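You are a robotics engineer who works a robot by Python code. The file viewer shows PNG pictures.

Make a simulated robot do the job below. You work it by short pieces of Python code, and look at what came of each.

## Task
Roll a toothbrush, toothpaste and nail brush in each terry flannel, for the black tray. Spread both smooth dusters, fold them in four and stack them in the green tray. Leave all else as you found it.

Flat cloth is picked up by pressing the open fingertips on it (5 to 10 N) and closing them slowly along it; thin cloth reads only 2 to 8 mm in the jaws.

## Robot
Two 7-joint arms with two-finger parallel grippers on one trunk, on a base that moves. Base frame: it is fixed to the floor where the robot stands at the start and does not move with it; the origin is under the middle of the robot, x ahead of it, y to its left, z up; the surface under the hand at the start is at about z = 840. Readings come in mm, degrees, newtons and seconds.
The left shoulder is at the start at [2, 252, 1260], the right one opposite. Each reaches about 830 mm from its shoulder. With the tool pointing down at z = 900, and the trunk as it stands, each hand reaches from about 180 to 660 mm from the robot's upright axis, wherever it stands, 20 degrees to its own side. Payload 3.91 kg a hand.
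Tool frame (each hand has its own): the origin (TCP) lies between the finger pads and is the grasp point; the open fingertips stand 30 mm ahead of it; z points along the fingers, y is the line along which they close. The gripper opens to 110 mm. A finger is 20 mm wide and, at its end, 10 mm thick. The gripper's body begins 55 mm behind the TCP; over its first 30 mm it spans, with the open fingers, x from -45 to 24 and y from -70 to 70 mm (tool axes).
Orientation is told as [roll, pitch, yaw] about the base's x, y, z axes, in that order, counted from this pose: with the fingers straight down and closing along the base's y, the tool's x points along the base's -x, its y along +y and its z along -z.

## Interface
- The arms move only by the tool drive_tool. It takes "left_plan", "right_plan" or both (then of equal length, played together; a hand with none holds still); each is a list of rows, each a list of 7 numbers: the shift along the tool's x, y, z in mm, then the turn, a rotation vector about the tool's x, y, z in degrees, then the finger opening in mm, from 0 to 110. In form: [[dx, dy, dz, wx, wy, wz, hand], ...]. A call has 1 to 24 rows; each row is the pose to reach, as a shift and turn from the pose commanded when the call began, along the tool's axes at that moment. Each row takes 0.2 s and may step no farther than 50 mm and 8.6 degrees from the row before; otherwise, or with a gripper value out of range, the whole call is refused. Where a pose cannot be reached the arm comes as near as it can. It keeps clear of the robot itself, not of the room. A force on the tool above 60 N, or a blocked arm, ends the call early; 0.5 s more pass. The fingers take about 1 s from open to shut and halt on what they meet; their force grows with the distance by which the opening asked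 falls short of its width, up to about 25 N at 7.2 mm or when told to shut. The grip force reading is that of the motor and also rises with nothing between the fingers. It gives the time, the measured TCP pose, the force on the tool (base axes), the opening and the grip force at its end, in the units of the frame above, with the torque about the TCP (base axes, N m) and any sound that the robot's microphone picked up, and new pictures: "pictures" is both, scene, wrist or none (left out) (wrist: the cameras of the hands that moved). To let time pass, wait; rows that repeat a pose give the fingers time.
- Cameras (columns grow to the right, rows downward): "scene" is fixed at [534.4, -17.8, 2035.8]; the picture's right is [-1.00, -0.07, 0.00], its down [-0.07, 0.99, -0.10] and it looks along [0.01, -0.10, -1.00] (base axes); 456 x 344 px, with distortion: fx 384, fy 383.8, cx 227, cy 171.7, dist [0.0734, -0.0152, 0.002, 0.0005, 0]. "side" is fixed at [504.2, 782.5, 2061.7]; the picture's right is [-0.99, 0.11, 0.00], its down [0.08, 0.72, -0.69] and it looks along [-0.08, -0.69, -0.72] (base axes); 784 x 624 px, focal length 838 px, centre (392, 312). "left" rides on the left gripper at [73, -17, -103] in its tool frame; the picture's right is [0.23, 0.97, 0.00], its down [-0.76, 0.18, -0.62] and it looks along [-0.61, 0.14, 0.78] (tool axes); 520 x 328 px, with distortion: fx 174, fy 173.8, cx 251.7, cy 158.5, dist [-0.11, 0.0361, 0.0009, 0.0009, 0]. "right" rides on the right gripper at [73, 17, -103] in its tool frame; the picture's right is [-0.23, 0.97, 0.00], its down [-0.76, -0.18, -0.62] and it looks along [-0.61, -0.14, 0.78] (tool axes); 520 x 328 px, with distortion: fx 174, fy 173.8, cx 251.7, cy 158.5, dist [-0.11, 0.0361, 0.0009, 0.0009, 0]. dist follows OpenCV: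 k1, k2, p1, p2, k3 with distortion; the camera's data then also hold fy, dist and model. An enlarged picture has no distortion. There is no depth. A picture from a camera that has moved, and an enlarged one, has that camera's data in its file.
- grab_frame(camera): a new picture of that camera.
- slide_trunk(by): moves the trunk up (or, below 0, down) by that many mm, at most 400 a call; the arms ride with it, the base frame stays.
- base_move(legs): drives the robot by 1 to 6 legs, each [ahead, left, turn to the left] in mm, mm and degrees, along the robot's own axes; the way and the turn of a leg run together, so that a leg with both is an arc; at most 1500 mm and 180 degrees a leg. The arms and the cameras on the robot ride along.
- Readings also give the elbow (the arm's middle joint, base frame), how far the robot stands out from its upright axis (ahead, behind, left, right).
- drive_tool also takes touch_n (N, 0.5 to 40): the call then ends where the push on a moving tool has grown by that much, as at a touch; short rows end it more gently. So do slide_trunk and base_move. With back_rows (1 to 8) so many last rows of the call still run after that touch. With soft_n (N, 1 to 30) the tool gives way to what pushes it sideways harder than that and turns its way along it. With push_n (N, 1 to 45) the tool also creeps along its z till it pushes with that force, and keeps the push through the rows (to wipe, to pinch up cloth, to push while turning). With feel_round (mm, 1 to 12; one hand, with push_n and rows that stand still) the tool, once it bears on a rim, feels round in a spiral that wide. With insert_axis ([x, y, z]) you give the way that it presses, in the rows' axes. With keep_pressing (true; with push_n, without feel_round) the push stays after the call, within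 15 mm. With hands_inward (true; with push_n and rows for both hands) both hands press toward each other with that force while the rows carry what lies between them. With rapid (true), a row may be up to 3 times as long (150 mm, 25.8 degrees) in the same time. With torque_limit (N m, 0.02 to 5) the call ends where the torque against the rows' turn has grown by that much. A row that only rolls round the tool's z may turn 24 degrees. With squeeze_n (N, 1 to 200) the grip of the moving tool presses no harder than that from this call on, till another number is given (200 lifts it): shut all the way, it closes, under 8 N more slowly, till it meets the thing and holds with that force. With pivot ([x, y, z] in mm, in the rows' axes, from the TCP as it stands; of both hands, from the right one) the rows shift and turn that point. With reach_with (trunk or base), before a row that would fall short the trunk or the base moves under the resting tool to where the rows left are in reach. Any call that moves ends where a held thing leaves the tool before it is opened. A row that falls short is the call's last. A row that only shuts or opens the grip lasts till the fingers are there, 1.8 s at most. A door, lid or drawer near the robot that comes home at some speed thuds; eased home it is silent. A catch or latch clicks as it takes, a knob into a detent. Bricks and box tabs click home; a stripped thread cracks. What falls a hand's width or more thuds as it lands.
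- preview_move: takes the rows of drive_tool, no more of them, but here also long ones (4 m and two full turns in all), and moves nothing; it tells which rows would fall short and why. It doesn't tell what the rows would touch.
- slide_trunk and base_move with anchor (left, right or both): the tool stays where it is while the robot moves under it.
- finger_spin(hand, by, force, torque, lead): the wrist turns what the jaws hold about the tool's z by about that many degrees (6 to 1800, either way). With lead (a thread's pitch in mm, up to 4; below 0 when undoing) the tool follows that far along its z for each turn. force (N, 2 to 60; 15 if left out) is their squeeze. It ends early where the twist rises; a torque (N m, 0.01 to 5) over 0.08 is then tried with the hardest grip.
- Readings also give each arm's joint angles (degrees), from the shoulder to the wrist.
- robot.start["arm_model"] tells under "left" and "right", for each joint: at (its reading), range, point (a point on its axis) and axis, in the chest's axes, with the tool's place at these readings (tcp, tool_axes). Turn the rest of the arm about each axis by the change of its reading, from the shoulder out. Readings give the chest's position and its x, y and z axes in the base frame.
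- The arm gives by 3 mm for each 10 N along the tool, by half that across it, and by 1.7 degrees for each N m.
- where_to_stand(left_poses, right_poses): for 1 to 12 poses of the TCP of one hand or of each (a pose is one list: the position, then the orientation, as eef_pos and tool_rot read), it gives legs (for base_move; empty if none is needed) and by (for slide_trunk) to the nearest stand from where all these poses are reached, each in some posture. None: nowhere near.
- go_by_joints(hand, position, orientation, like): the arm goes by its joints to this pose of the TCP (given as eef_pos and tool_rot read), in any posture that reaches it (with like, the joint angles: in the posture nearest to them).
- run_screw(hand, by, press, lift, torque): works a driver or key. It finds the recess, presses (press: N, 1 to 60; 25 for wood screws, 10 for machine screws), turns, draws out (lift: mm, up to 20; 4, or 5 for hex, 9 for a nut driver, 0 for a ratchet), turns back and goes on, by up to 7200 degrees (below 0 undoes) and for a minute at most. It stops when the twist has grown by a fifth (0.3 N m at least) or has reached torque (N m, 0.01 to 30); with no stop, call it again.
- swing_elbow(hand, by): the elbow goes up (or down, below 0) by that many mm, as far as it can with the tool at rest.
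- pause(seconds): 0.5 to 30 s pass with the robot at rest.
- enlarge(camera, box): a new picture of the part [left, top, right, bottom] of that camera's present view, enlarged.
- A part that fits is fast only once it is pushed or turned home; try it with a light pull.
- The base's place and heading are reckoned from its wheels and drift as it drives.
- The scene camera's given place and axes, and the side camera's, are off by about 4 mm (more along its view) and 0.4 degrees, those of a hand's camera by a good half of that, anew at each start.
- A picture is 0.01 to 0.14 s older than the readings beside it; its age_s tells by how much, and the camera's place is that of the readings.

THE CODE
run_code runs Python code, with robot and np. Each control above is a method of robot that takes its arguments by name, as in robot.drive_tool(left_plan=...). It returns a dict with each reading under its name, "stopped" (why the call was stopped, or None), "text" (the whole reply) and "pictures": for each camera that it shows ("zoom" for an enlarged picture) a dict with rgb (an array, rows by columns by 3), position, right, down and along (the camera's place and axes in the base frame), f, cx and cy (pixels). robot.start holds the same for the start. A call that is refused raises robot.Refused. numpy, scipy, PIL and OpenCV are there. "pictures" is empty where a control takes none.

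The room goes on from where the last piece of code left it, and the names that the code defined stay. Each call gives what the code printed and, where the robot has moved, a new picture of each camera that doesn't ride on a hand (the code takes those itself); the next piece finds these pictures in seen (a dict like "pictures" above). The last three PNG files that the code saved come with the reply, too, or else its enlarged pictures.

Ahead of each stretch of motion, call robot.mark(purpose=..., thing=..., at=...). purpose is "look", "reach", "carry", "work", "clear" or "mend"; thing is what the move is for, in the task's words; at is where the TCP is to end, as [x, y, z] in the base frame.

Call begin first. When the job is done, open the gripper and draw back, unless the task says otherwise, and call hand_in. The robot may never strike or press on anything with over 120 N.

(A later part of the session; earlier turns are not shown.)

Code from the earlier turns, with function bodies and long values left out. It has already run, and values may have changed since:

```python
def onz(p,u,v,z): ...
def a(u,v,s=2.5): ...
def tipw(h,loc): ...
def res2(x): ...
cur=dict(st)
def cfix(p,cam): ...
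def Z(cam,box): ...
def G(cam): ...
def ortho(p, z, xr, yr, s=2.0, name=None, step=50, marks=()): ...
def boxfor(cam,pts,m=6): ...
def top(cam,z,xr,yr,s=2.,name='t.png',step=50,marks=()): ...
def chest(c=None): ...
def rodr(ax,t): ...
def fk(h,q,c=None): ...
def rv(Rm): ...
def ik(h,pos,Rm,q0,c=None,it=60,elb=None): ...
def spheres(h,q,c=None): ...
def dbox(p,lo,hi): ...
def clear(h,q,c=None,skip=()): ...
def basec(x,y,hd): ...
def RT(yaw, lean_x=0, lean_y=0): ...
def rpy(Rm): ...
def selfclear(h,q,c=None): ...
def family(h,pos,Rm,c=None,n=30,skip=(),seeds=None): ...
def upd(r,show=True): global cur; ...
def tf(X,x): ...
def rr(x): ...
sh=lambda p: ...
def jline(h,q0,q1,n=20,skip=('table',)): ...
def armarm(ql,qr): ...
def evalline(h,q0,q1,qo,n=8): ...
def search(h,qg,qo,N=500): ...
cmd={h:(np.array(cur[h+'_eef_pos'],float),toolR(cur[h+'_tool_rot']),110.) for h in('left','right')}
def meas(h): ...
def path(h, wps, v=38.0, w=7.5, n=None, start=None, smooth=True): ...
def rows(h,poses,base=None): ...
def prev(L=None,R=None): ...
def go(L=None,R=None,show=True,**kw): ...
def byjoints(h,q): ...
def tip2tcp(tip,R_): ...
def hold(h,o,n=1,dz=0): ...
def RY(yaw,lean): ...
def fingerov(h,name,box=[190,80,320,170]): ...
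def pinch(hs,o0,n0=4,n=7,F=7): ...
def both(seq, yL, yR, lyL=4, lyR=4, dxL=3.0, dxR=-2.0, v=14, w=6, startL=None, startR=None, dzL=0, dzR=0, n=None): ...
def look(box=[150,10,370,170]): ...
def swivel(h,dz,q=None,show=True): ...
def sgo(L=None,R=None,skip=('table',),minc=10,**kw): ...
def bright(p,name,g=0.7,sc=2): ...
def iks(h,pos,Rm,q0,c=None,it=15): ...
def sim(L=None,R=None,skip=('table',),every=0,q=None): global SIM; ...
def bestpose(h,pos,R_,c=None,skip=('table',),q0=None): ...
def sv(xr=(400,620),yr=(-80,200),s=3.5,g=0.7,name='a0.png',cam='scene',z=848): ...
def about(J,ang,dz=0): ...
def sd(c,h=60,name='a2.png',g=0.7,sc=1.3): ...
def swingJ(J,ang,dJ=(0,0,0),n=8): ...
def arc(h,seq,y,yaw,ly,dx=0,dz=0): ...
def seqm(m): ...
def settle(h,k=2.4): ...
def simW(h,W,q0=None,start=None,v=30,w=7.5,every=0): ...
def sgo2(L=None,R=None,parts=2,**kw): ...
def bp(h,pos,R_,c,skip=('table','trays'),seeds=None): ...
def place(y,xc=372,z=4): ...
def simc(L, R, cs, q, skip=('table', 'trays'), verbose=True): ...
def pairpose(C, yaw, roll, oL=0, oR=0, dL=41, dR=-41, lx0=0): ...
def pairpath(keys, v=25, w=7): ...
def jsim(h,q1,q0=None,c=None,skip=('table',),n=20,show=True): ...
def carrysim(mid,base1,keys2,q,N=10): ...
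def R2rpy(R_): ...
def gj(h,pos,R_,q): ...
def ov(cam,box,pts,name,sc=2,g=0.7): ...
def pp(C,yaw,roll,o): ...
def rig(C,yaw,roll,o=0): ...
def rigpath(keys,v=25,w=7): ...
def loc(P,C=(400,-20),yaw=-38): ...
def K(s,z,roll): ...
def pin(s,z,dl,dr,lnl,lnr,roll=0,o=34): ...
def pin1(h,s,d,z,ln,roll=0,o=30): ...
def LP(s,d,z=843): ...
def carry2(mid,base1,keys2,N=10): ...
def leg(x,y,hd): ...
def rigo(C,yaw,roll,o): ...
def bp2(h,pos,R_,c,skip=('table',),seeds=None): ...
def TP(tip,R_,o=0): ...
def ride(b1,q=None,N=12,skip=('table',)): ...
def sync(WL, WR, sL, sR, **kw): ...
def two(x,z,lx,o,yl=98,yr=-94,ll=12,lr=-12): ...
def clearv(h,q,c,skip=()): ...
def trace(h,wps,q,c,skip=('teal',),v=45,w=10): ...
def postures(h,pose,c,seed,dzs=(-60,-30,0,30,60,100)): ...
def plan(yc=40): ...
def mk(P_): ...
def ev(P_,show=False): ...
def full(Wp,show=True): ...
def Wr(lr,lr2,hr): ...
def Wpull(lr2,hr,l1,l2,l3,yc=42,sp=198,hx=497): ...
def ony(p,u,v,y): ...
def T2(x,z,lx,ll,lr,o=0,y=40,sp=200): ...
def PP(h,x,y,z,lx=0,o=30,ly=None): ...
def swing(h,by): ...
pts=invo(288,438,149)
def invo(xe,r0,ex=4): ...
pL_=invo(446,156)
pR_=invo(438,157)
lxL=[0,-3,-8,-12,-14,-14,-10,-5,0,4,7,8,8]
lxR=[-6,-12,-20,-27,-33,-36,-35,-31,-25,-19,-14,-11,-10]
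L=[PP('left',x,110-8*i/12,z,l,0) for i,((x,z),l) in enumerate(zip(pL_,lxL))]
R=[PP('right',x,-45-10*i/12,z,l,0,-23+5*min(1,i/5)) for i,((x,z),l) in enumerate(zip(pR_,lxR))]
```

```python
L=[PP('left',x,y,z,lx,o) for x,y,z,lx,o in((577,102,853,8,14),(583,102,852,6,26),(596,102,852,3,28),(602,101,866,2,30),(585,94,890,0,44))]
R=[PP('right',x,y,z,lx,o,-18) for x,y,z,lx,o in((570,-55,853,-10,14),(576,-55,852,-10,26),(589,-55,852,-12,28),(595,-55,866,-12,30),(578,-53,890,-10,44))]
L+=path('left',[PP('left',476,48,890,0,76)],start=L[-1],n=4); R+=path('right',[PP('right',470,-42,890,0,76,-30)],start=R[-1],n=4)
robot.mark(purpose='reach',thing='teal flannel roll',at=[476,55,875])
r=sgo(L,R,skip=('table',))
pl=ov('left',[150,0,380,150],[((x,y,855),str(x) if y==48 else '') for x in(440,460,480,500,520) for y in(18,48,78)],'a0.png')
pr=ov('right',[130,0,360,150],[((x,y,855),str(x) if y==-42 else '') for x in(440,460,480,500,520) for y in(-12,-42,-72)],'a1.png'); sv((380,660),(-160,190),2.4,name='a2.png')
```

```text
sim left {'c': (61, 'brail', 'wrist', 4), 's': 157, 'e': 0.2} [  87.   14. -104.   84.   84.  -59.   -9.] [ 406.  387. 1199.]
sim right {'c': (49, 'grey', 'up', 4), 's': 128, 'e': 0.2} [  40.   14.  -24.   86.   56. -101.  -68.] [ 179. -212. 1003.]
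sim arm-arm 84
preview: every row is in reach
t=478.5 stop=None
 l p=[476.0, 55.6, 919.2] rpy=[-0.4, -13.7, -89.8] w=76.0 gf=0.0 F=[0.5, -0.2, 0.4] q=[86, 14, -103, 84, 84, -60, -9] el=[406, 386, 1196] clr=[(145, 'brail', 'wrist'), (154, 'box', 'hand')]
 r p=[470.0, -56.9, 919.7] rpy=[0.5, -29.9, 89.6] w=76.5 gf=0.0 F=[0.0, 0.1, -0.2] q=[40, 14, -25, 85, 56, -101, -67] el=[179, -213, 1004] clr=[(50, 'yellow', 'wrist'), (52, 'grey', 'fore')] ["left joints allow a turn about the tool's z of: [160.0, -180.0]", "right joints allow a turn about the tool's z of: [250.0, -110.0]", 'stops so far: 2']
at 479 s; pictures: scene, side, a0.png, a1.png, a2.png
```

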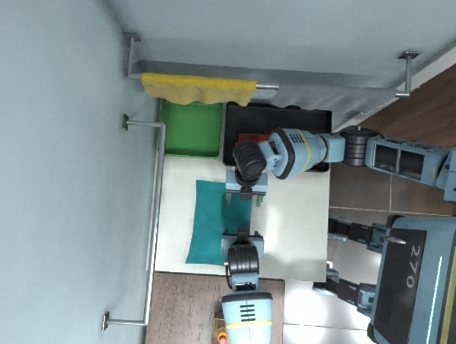

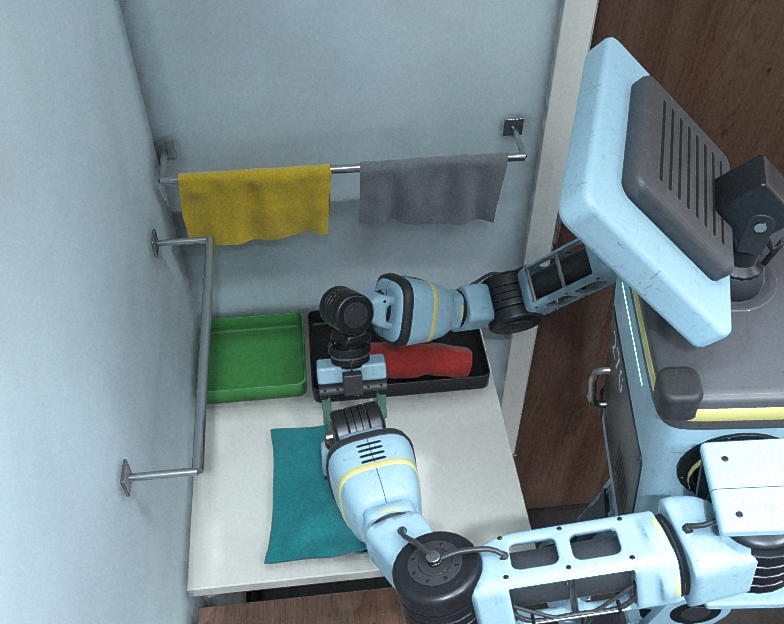

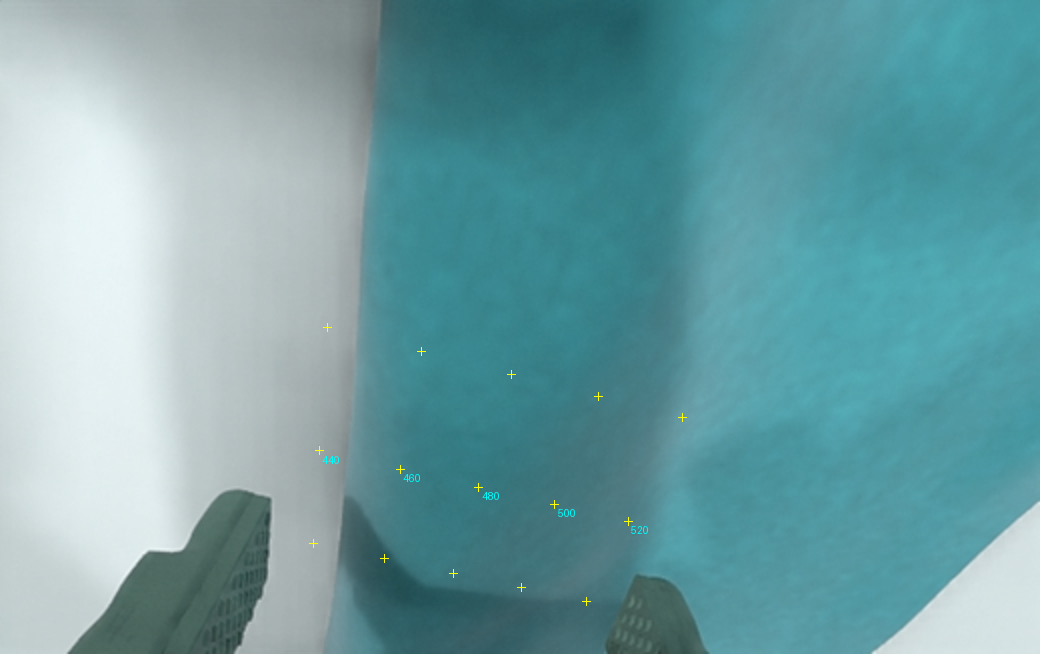

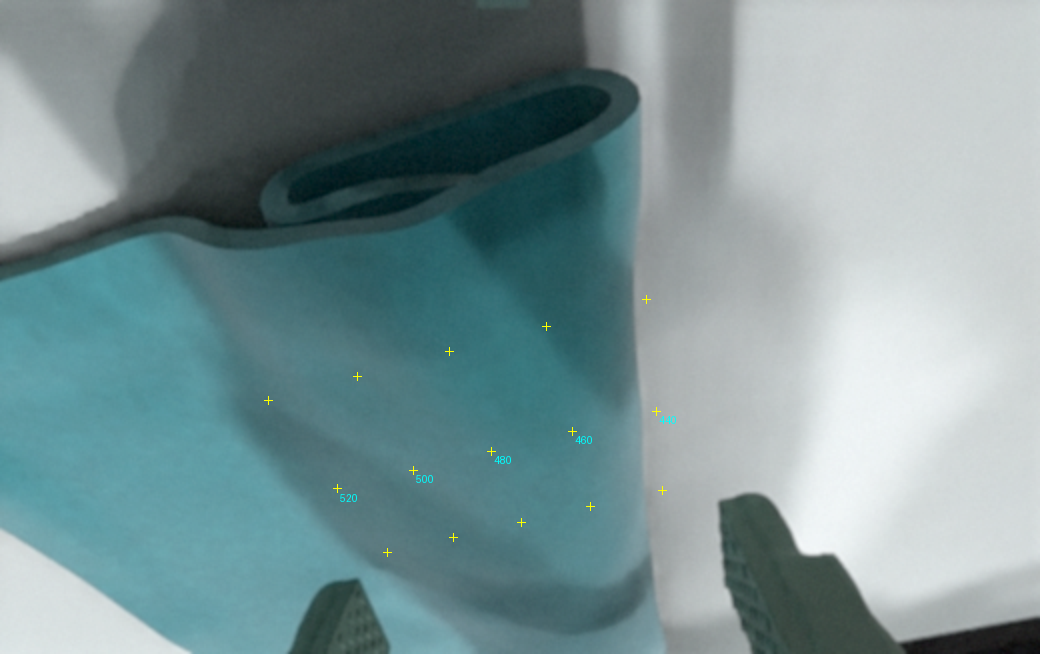

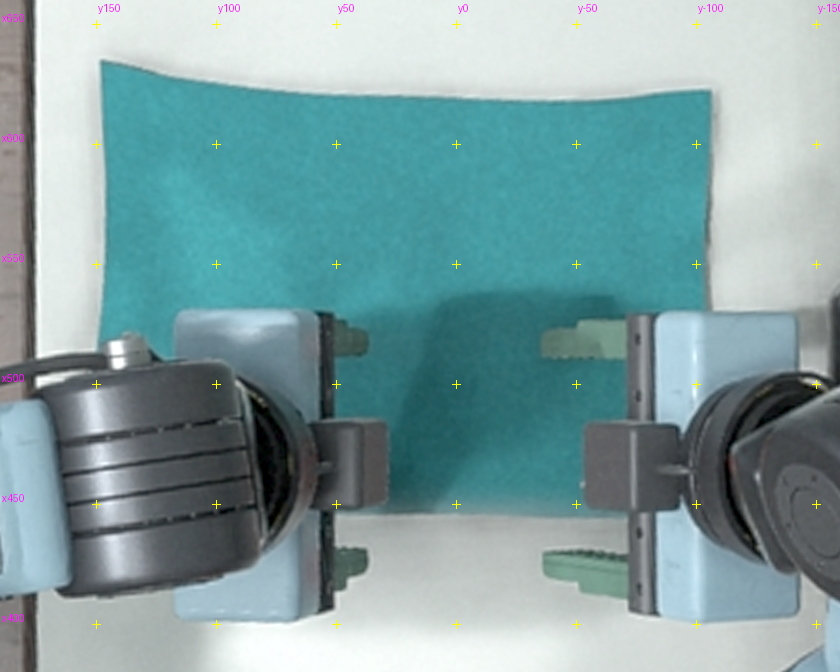

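```python
gl=PP('left',467,48,843,0,0); gr=PP('right',463,-42,843,0,0,-30)
G0={'left':gl[:2],'right':gr[:2]}; C0=np.array([465,3,858.]); Y0=0
def carry3(mid,base1,keys2,N=10,q=None):
    q=q or {h:np.array(cur[h+'_joint angles']) for h in cmd}
    PL,PR=rigpath([(C0-[0,0,12],0,0),(C0+[-3,0,25],-3,3),mid])
    print('lift'); q1=simc(PL,PR,None,q)
    b0=np.array(cur['robot x, y, heading']); cs=[basec(*(b0+(np.array(base1)-b0)*t)) for t in np.linspace(0,1,N+1)[1:]]
    print('base'); q2=simc([PL[-1]]*N,[PR[-1]]*N,cs,q1)
    PL2,PR2=rigpath([mid]+keys2)
    print('place'); q3=simc(PL2,PR2,cs[-1],q2); return q3
k2=[([385,-150,945],-82,20),([362,-250,925],-90,30),([362,-296,890],-90,33),([362,-294,858],-90,28)]
for mid,b in((([435,5,930],-30,10),(24,140,-49)),(([430,15,925],-25,12),(24,130,-47))):
    q3=carry3(mid,b,k2)
```

```text
lift
   left {'c': (139, 'box', 'hand', 0), 's': 170, 'e': 0.2} [  91.   17. -104.   92.   83.  -58.  -34.] [ 409.  400. 1223.]
   right {'c': (59, 'grey', 'fore', 2), 's': 113, 'e': 0} [ 21.  16. -22. 122.  35. -97. -34.] [  85. -209.  956.]
   arm-arm 84
base
   left {'c': (100, 'brail', 'fore', 9), 's': 188, 'e': 0} [  94.   68. -111.  128.   65.  -57.   -5.] [ 538.  386. 1241.]
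   right {'c': (70, 'grey', 'fore', 0), 's': 53, 'e': 0} [ 46.  -9. -50.  82.  44. -87. -51.] [  37. -142. 1022.]
   arm-arm 84
place
   left {'c': (30, 'yellow', 'wrist', 15), 's': 159, 'e': 0} [  79.   10.  -98.   52.  101.  -44. -101.] [ 444.   88. 1154.]
   right {'c': (42, 'rwall', 'hand', 17), 's': 61, 'e': 0} [ 33.  12. -44.  95.   3. -73. -10.] [ -96. -180.  973.]
   arm-arm 84
lift
   left {'c': (139, 'box', 'hand', 0), 's': 170, 'e': 0} [  92.   19. -106.   98.   77.  -56.  -23.] [ 409.  414. 1224.]
   right {'c': (60, 'grey', 'fore', 1), 's': 114, 'e': 0} [ 21.  17. -23. 121.  36. -95. -39.] [  83. -211.  956.]
   arm-arm 84
base
   left {'c': (117, 'brail', 'fore', 9), 's': 192, 'e': 0} [  93.   68. -113.  132.   57.  -58.    3.] [ 528.  396. 1239.]
   right {'c': (74, 'grey', 'fore', 0), 's': 47, 'e': 0} [ 42. -11. -46.  84.  39. -89. -58.] [  39. -131. 1008.]
   arm-arm 84
place
   left {'c': (30, 'yellow', 'wrist', 16), 's': 156, 'e': 0} [  79.    9.  -99.   52.  102.  -43. -102.] [ 442.   87. 1156.]
   right {'c': (42, 'rwall', 'hand', 18), 's': 33, 'e': 0} [ 27.   9. -37.  98.  -1. -74. -15.] [ -90. -164.  957.]
   arm-arm 84
at 479 s; pictures: none, as the robot has not moved
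```

```python
L=[PP('left',x,48,z,0,76) for x,z in((477,872),(478,855),(478,843.5))]+[PP('left',x,48,842.5,0,o) for x,o in((475,68),(471,58),(469,48),(468,30),(468,0),(468,0))]
R=[PP('right',x,-42,z,0,76,-30) for x,z in((472,872),(474,855),(474,843.5))]+[PP('right',x,-42,842.5,0,o,-30) for x,o in((471,68),(467,58),(465,48),(464,30),(464,0),(464,0))]
r=sgo(L,R,skip=('table','trays'),squeeze_n=11)
pl=ov('left',[140,0,380,150],[],'a0.png'); pr=ov('right',[130,0,370,150],[],'a1.png'); sv((380,660),(-160,190),2.4,name='a2.png')
```

```text
sim left {'c': (130, 'box', 'hand', 4), 's': 166, 'e': 0.2} [  82.   13. -106.   81.   81.  -56.   -9.] [ 399.  380. 1171.]
sim right {'c': (59, 'yellow', 'wrist', 0), 's': 123, 'e': 0.2} [ 37.  14. -26.  82.  54. -95. -72.] [ 164. -210.  992.]
sim arm-arm 84
preview: every row is in reach
t=482.1 stop=None
 l p=[469.7, 55.3, 874.4] rpy=[0.5, -14.0, -90.0] w=37.8 gf=9.3 F=[2.9, 1.7, 7.1] q=[83, 13, -106, 81, 80, -55, -8] el=[400, 380, 1172] clr=[(130, 'box', 'hand'), (150, 'counter', 'hand')]
 r p=[464.3, -57.0, 874.0] rpy=[0.1, -30.2, 90.0] w=45.0 gf=9.9 F=[-0.7, -1.0, 6.0] q=[36, 14, -25, 82, 54, -96, -72] el=[165, -206, 991] clr=[(29, 'trays', 'hand'), (74, 'frame', 'up')] ["left joints allow a turn about the tool's z of: [160.0, -220.0]", "right joints allow a turn about the tool's z of: [170.0, -110.0]", 'stops so far: 2']
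at 482 s; pictures: scene, side, a0.png, a1.png, a2.png
```

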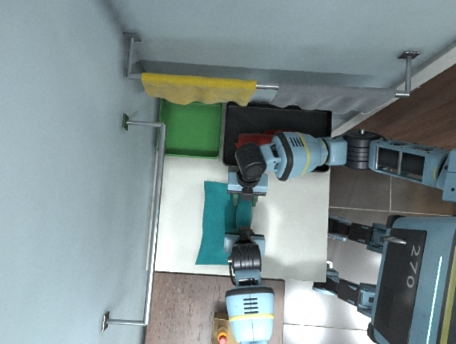

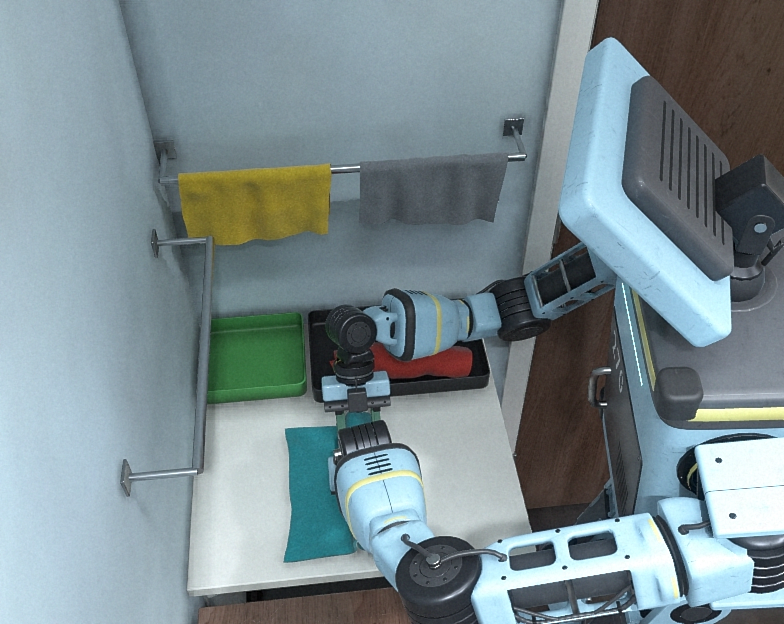

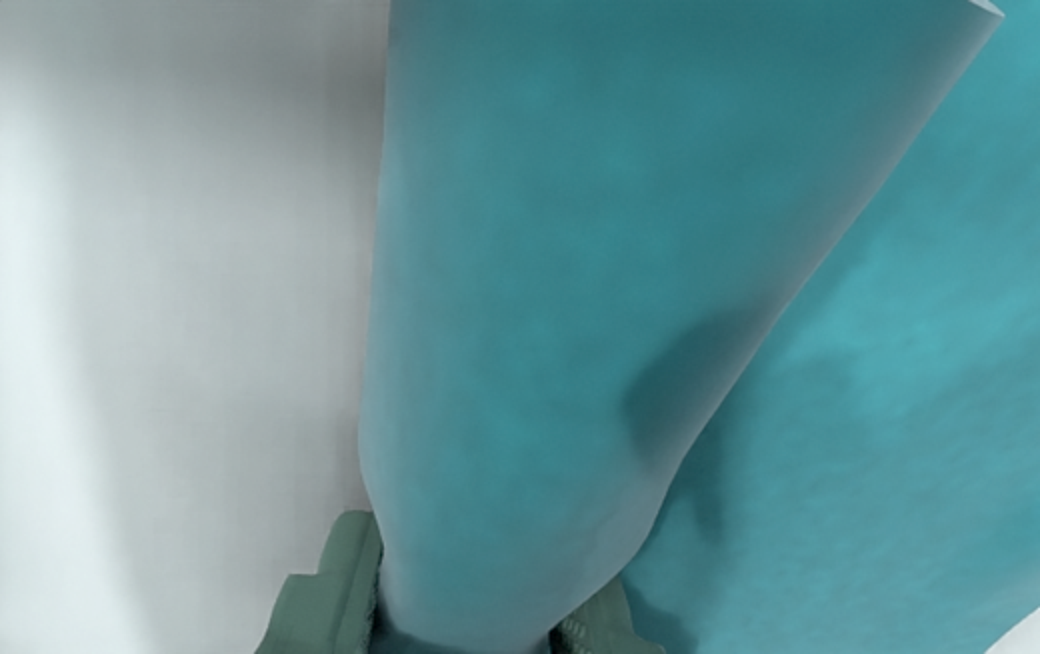

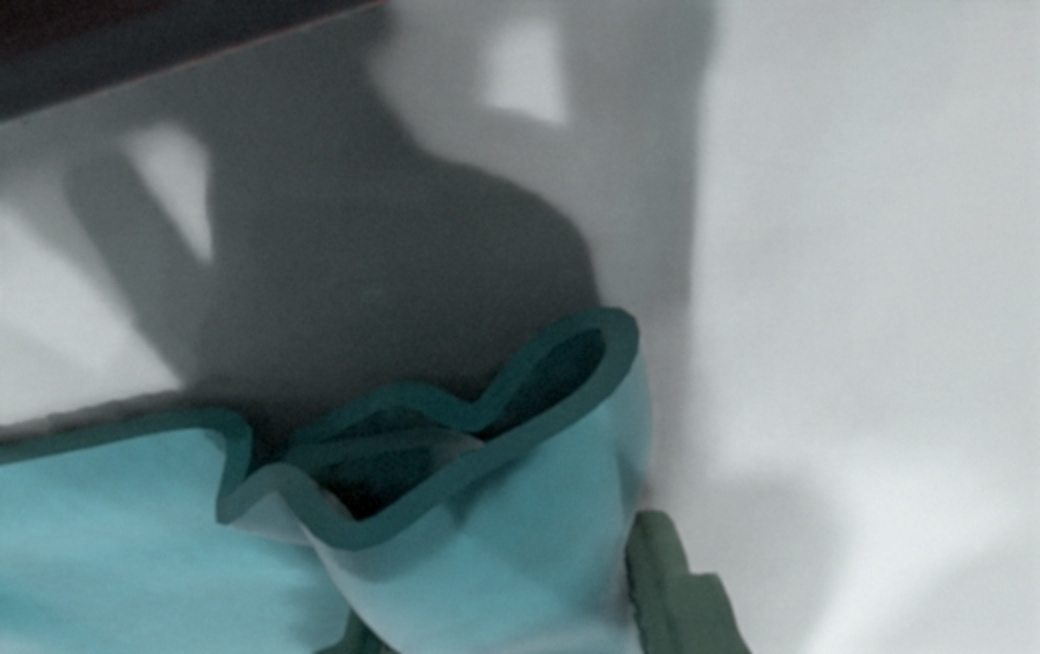

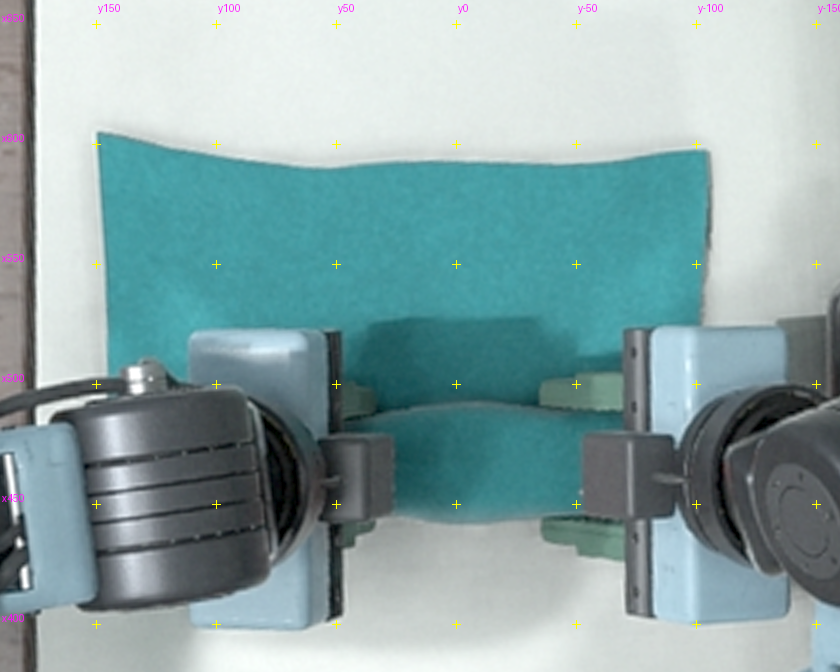

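```python
G0={h:(cmd[h][0].copy(),cmd[h][1].copy()) for h in cmd}; C0=np.array([466,3,858.]); Y0=0
mid=([440,5,955],-30,12)
L,R=rigpath([([466,3,846],0,0),([466,3,856],0,0),([464,3,880],-4,3),([455,4,920],-16,8),mid],v=17,w=5)
robot.mark(purpose='carry',thing='teal flannel roll',at=[363,-290,885])
r=sgo(L,R,skip=('table','trays'))
if not r['stopped'] and cur['left_width']>18 and cur['right_width']>18:
    b0=np.array(cur['robot x, y, heading']); b1=np.array([24,140,-49.]); cs=[basec(*(b0+(b1-b0)*t)) for t in np.linspace(0,1,11)[1:]]
    q=simc([cmd['left']]*10,[cmd['right']]*10,cs,{h:np.array(cur[h+'_joint angles']) for h in cmd})
pl=ov('left',[140,0,380,150],[],'a0.png'); pr=ov('right',[130,0,370,150],[],'a1.png')
```

```text
sim left {'c': (135, 'box', 'hand', 0), 's': 168, 'e': 0.3} [  94.   18. -103.   95.   83.  -58.  -33.] [ 410.  406. 1237.]
sim right {'c': (55, 'grey', 'fore', 5), 's': 109, 'e': 0.1} [  24.   15.  -21.  124.   34. -100.  -34.] [  99. -203.  958.]
sim arm-arm 84
preview: every row is in reach
t=484.4 stop=None
 l p=[465.9, 50.7, 980.8] rpy=[11.9, -13.8, -122.7] w=25.8 gf=8.8 F=[0.1, -0.1, -0.7] q=[93, 18, -102, 94, 83, -59, -34] el=[411, 406, 1234] clr=[(143, 'brail', 'wrist'), (192, 'box', 'hand')]
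 r p=[406.1, -44.8, 981.0] rpy=[-13.4, -29.2, 66.4] w=36.2 gf=9.0 F=[-0.4, 0.1, -0.2] q=[24, 15, -21, 124, 34, -101, -34] el=[100, -203, 958] clr=[(62, 'grey', 'fore'), (77, 'frame', 'up')] ["left joints allow a turn about the tool's z of: [130.0, -210.0]", "right joints allow a turn about the tool's z of: [70.0, -170.0]", 'stops so far: 2']
   left {'c': (99, 'brail', 'fore', 9), 's': 191, 'e': 0} [  96.   69. -109.  130.   66.  -60.   -6.] [ 536.  395. 1249.]
   right {'c': (64, 'grey', 'fore', 0), 's': 54, 'e': 0} [ 47. -10. -49.  84.  43. -89. -50.] [  44. -142. 1028.]
   arm-arm 84
at 485 s; pictures: scene, side, a0.png, a1.png
```

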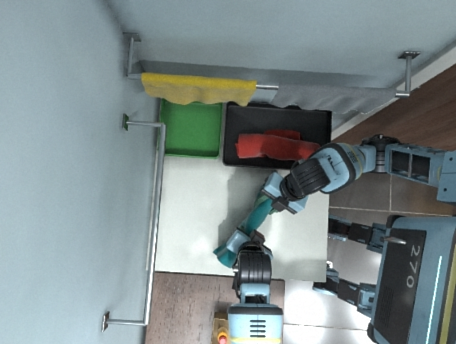

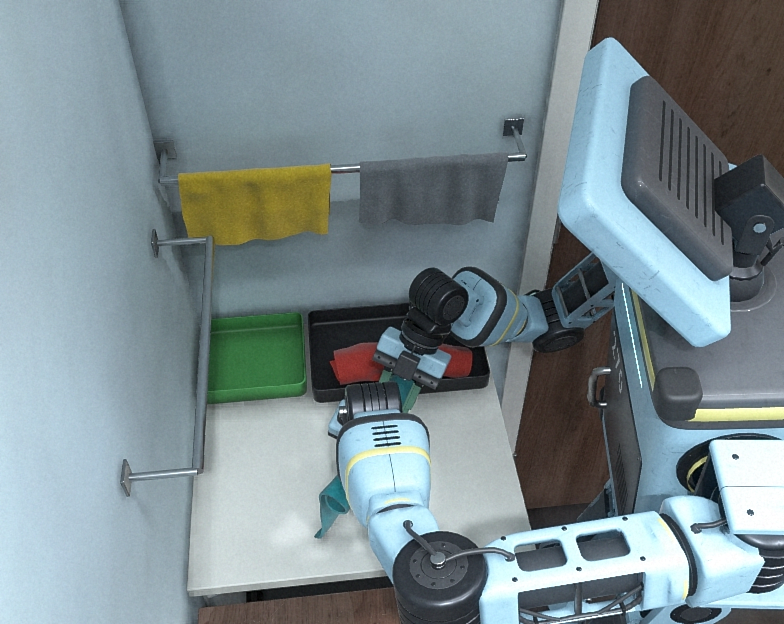

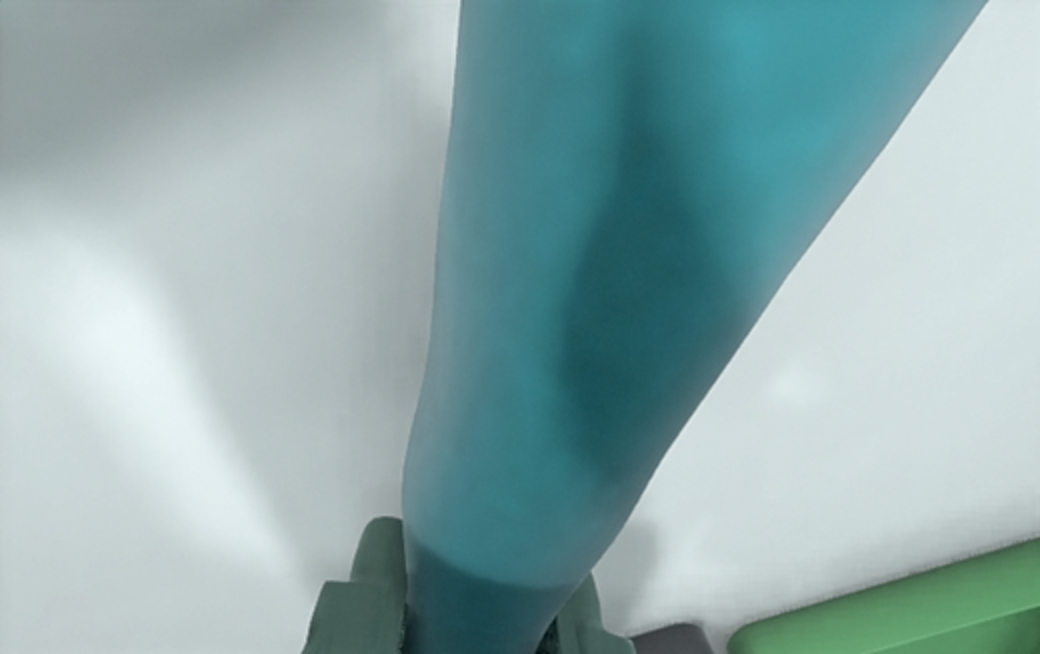

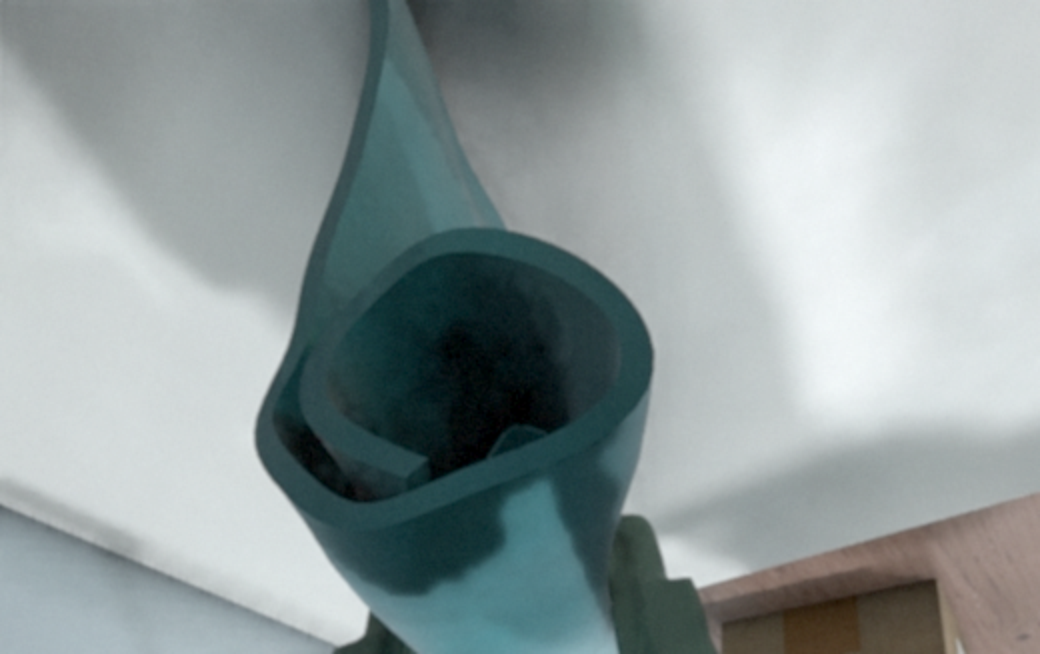

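```python
r=robot.base_move(legs=[leg(24,140,-49)],anchor='both'); upd(r); print(cur['robot x, y, heading'])
assert not r['stopped']
for h in cmd: cmd[h]=meas(h)+(0.,)
L,R=rigpath([mid,([410,-70,958],-60,17),([375,-160,948],-86,23),([363,-240,928],-90,30),([363,-285,900],-90,33)],v=26,w=6.5); print(len(L))
r=sgo(L,R,skip=('table','trays'))
p1=ov('scene',[215,90,340,200],[],'a0.png',sc=2.2)
p2=ov('left',[120,0,380,160],[],'a1.png'); p3=ov('right',[130,0,390,160],[],'a2.png')
```

```text
t=490.6 stop=None
 l p=[467.1, 58.9, 980.8] rpy=[12.0, -13.6, -121.8] w=25.8 gf=8.9 F=[0.0, -1.1, -0.3] q=[96, 62, -108, 126, 68, -59, -8] el=[522, 406, 1248] clr=[(103, 'brail', 'fore'), (174, 'bwall', 'up')]
 r p=[409.7, -37.6, 980.9] rpy=[-13.4, -29.2, 67.7] w=36.2 gf=9.3 F=[0.3, 0.8, -0.5] q=[42, -8, -43, 90, 38, -93, -50] el=[59, -139, 1008] clr=[(78, 'grey', 'fore'), (132, 'trays', 'fore')] ['stops so far: 2', 'cut short: leg 1']
[27.1, 139.0, -42.6]
17
sim left {'c': (31, 'yellow', 'wrist', 16), 's': 154, 'e': 0} [  81.    8.  -96.   56.   99.  -43. -101.] [ 446.  118. 1166.]
sim right {'c': (49, 'grey', 'wrist', 16), 's': 48, 'e': 0} [ 26.  13. -37. 108.  -5. -82. -12.] [ -83. -181.  959.]
sim arm-arm 84
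preview: every row is in reach
t=495.5 stop=None
 l p=[416.0, -278.5, 928.3] rpy=[33.8, -11.6, 172.1] w=25.0 gf=9.8 F=[0.0, -0.6, -0.4] q=[81, 8, -95, 56, 99, -43, -102] el=[446, 119, 1166] clr=[(30, 'yellow', 'wrist'), (40, 'grey', 'wrist')]
 r p=[303.6, -274.9, 924.8] rpy=[-36.9, -25.0, 17.6] w=28.5 gf=9.1 F=[-0.3, 0.7, 0.1] q=[26, 13, -38, 108, -5, -82, -12] el=[-83, -183, 960] clr=[(48, 'grey', 'wrist'), (57, 'trays', 'hand')] ["left joints allow a turn about the tool's z of: [70.0, -300.0]", "right joints allow a turn about the tool's z of: [60.0, -250.0]", 'stops so far: 2']
at 496 s; pictures: scene, side, a0.png, a1.png, a2.png
```

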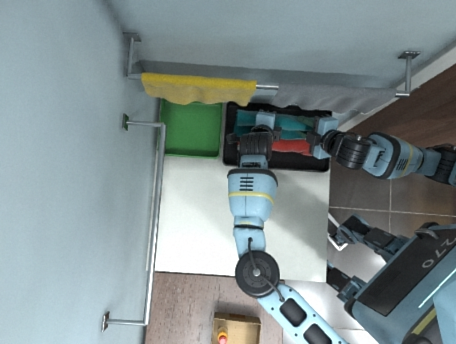

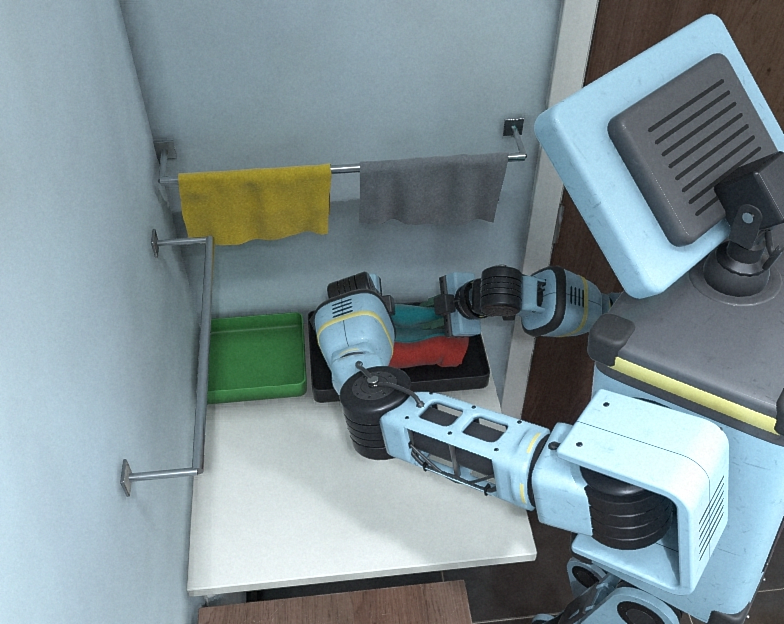

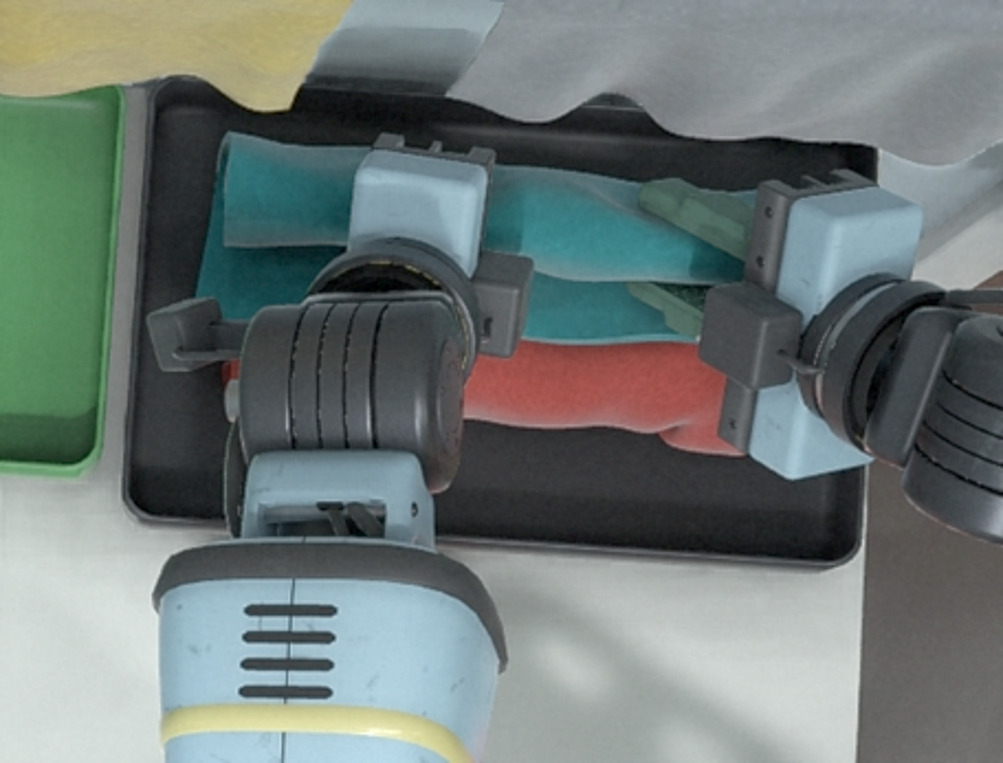

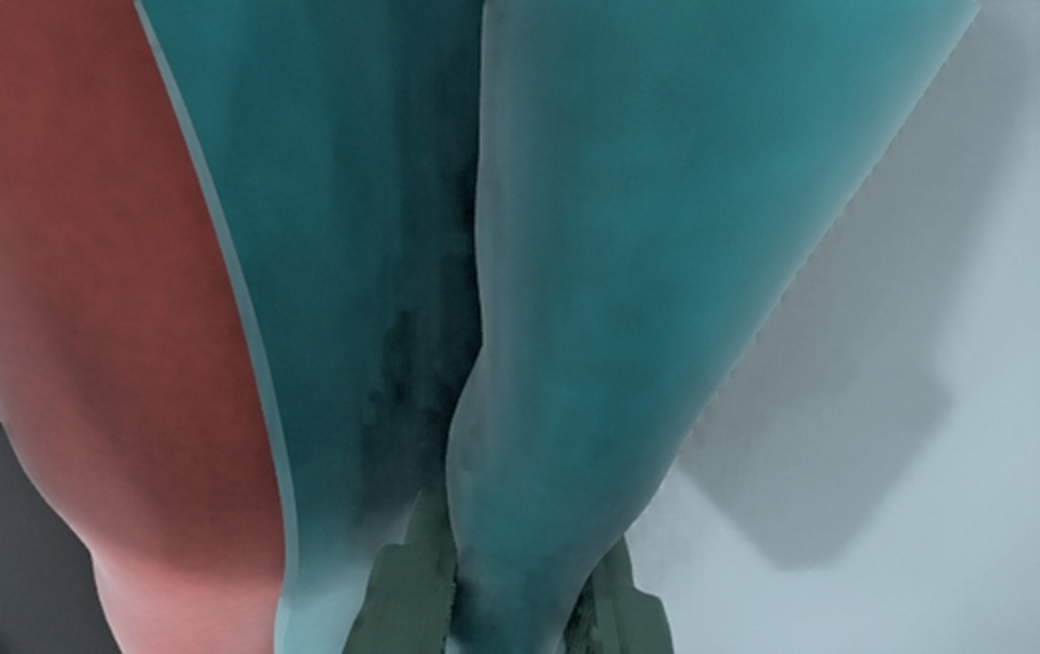

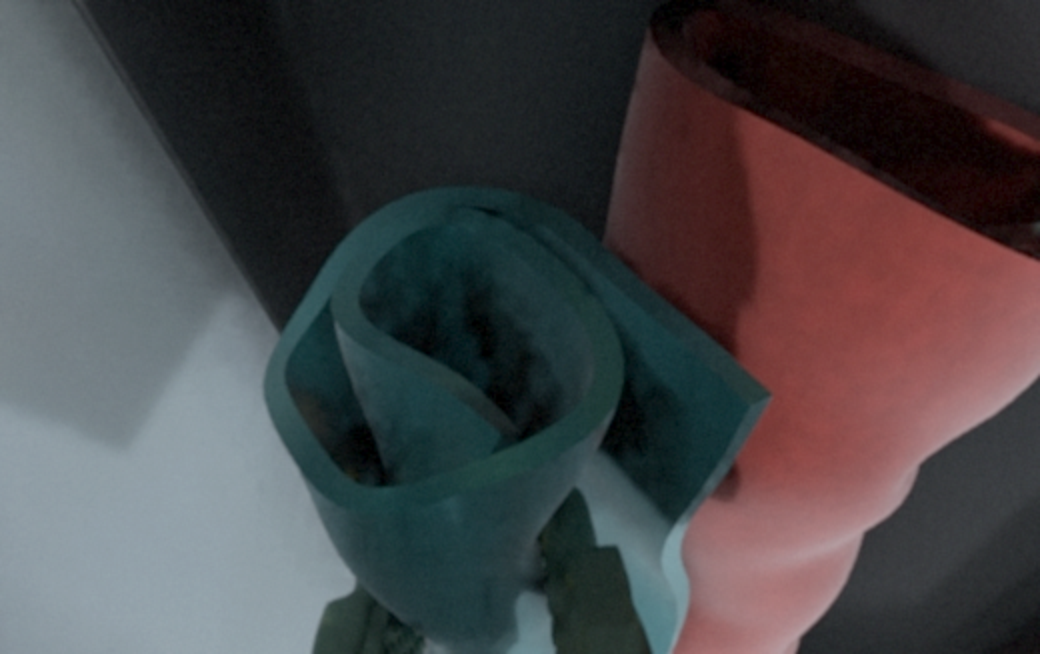

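```python
sv((200,560),(-370,-130),2.8,name='a0.png',z=862)
for uv in((150,20),(290,520)): print('teal hem L',onz(p2,*a(*uv,2),872).round())
for uv in((0,420),(95,560)): print('red front L',onz(p2,*a(*uv,2),858).round())
for uv in((650,30),(607,235),(770,395),(1040,375),(860,540)): print('R',onz(p3,*a(*uv,2),858).round())
ps=sd((400,-260,880),110,'a2.png')
```

```text
teal hem L [ 485. -241.  872.]
teal hem L [ 397. -251.  872.]
red front L [ 422. -204.  858.]
red front L [ 383. -209.  858.]
R [ 243. -270.  858.]
R [ 273. -277.  858.]
R [ 303. -242.  858.]
R [ 286. -202.  858.]
R [ 346. -211.  858.]
at 496 s; pictures: a0.png, a2.png
```

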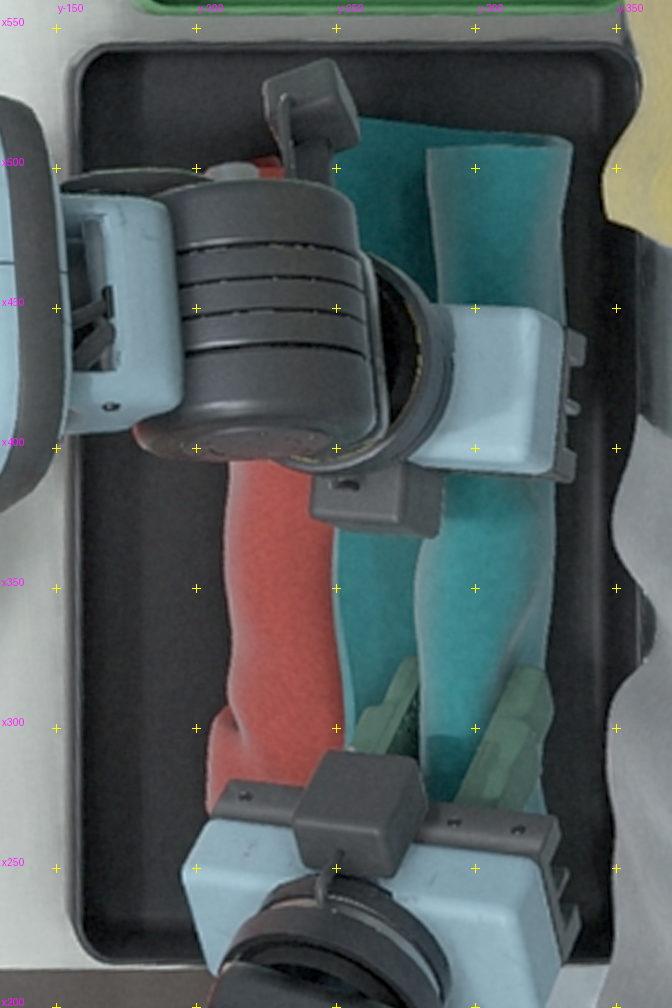

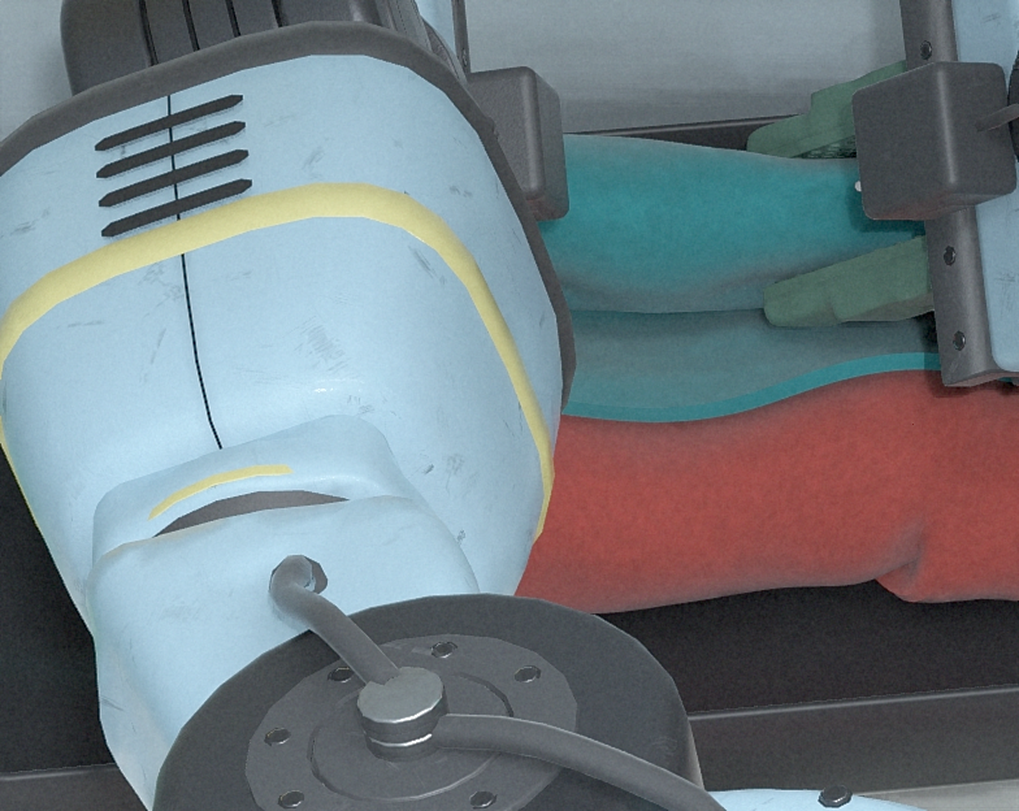

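```python
L,R=rigpath([([363,-285,900],-90,33),([363,-303,886],-90,32),([363,-307,866],-90,29),([363,-305,856],-90,27)],v=7,w=3); print(len(L))
r=sgo(L,R,skip=('table','trays'),touch_n=5)
sv((200,560),(-370,-130),2.8,name='a0.png',z=862)
p2=ov('left',[120,0,380,160],[],'a1.png'); p3=ov('right',[130,0,390,160],[],'a2.png')
```

```text
9
sim left {'c': (25, 'yellow', 'wrist', 3), 's': 116, 'e': 0.3} [  76.   -7.  -92.   27.  104.  -51. -117.] [ 375.   64. 1146.]
sim right {'c': (29, 'rwall', 'hand', 8), 's': 100, 'e': 0.1} [ 26.  15. -34. 101.   2. -74. -12.] [ -91. -186.  960.]
sim arm-arm 84
preview: every row is in reach
t=498.4 stop=stopped in row 9 (right hand): the force on the tool changed by as much as was asked; the commanded pose now lies on the row's line, as far along as the tool got
 l p=[415.6, -301.0, 892.0] rpy=[29.0, -12.1, 173.3] w=24.8 gf=9.5 F=[0.3, -0.5, 0.3] q=[77, -5, -91, 32, 102, -50, -114] el=[388, 71, 1147] clr=[(29, 'yellow', 'wrist'), (30, 'rwall', 'hand')]
 r p=[303.5, -298.7, 892.2] rpy=[-32.1, -26.3, 15.5] w=28.5 gf=9.6 F=[0.4, 0.8, 1.9] q=[26, 15, -34, 102, 1, -76, -12] el=[-90, -189, 961] clr=[(29, 'rwall', 'hand'), (29, 'trays', 'hand')] ["left joints allow a turn about the tool's z of: [60.0, -290.0]", "right joints allow a turn about the tool's z of: [60.0, -250.0]", 'stops so far: 2', "stopped in row 9 (right hand): the force on the tool changed by as much as was asked; the commanded pose now lies on the row's line, as far along as the tool got"]
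at 498 s; pictures: scene, side, a0.png, a1.png, a2.png
```

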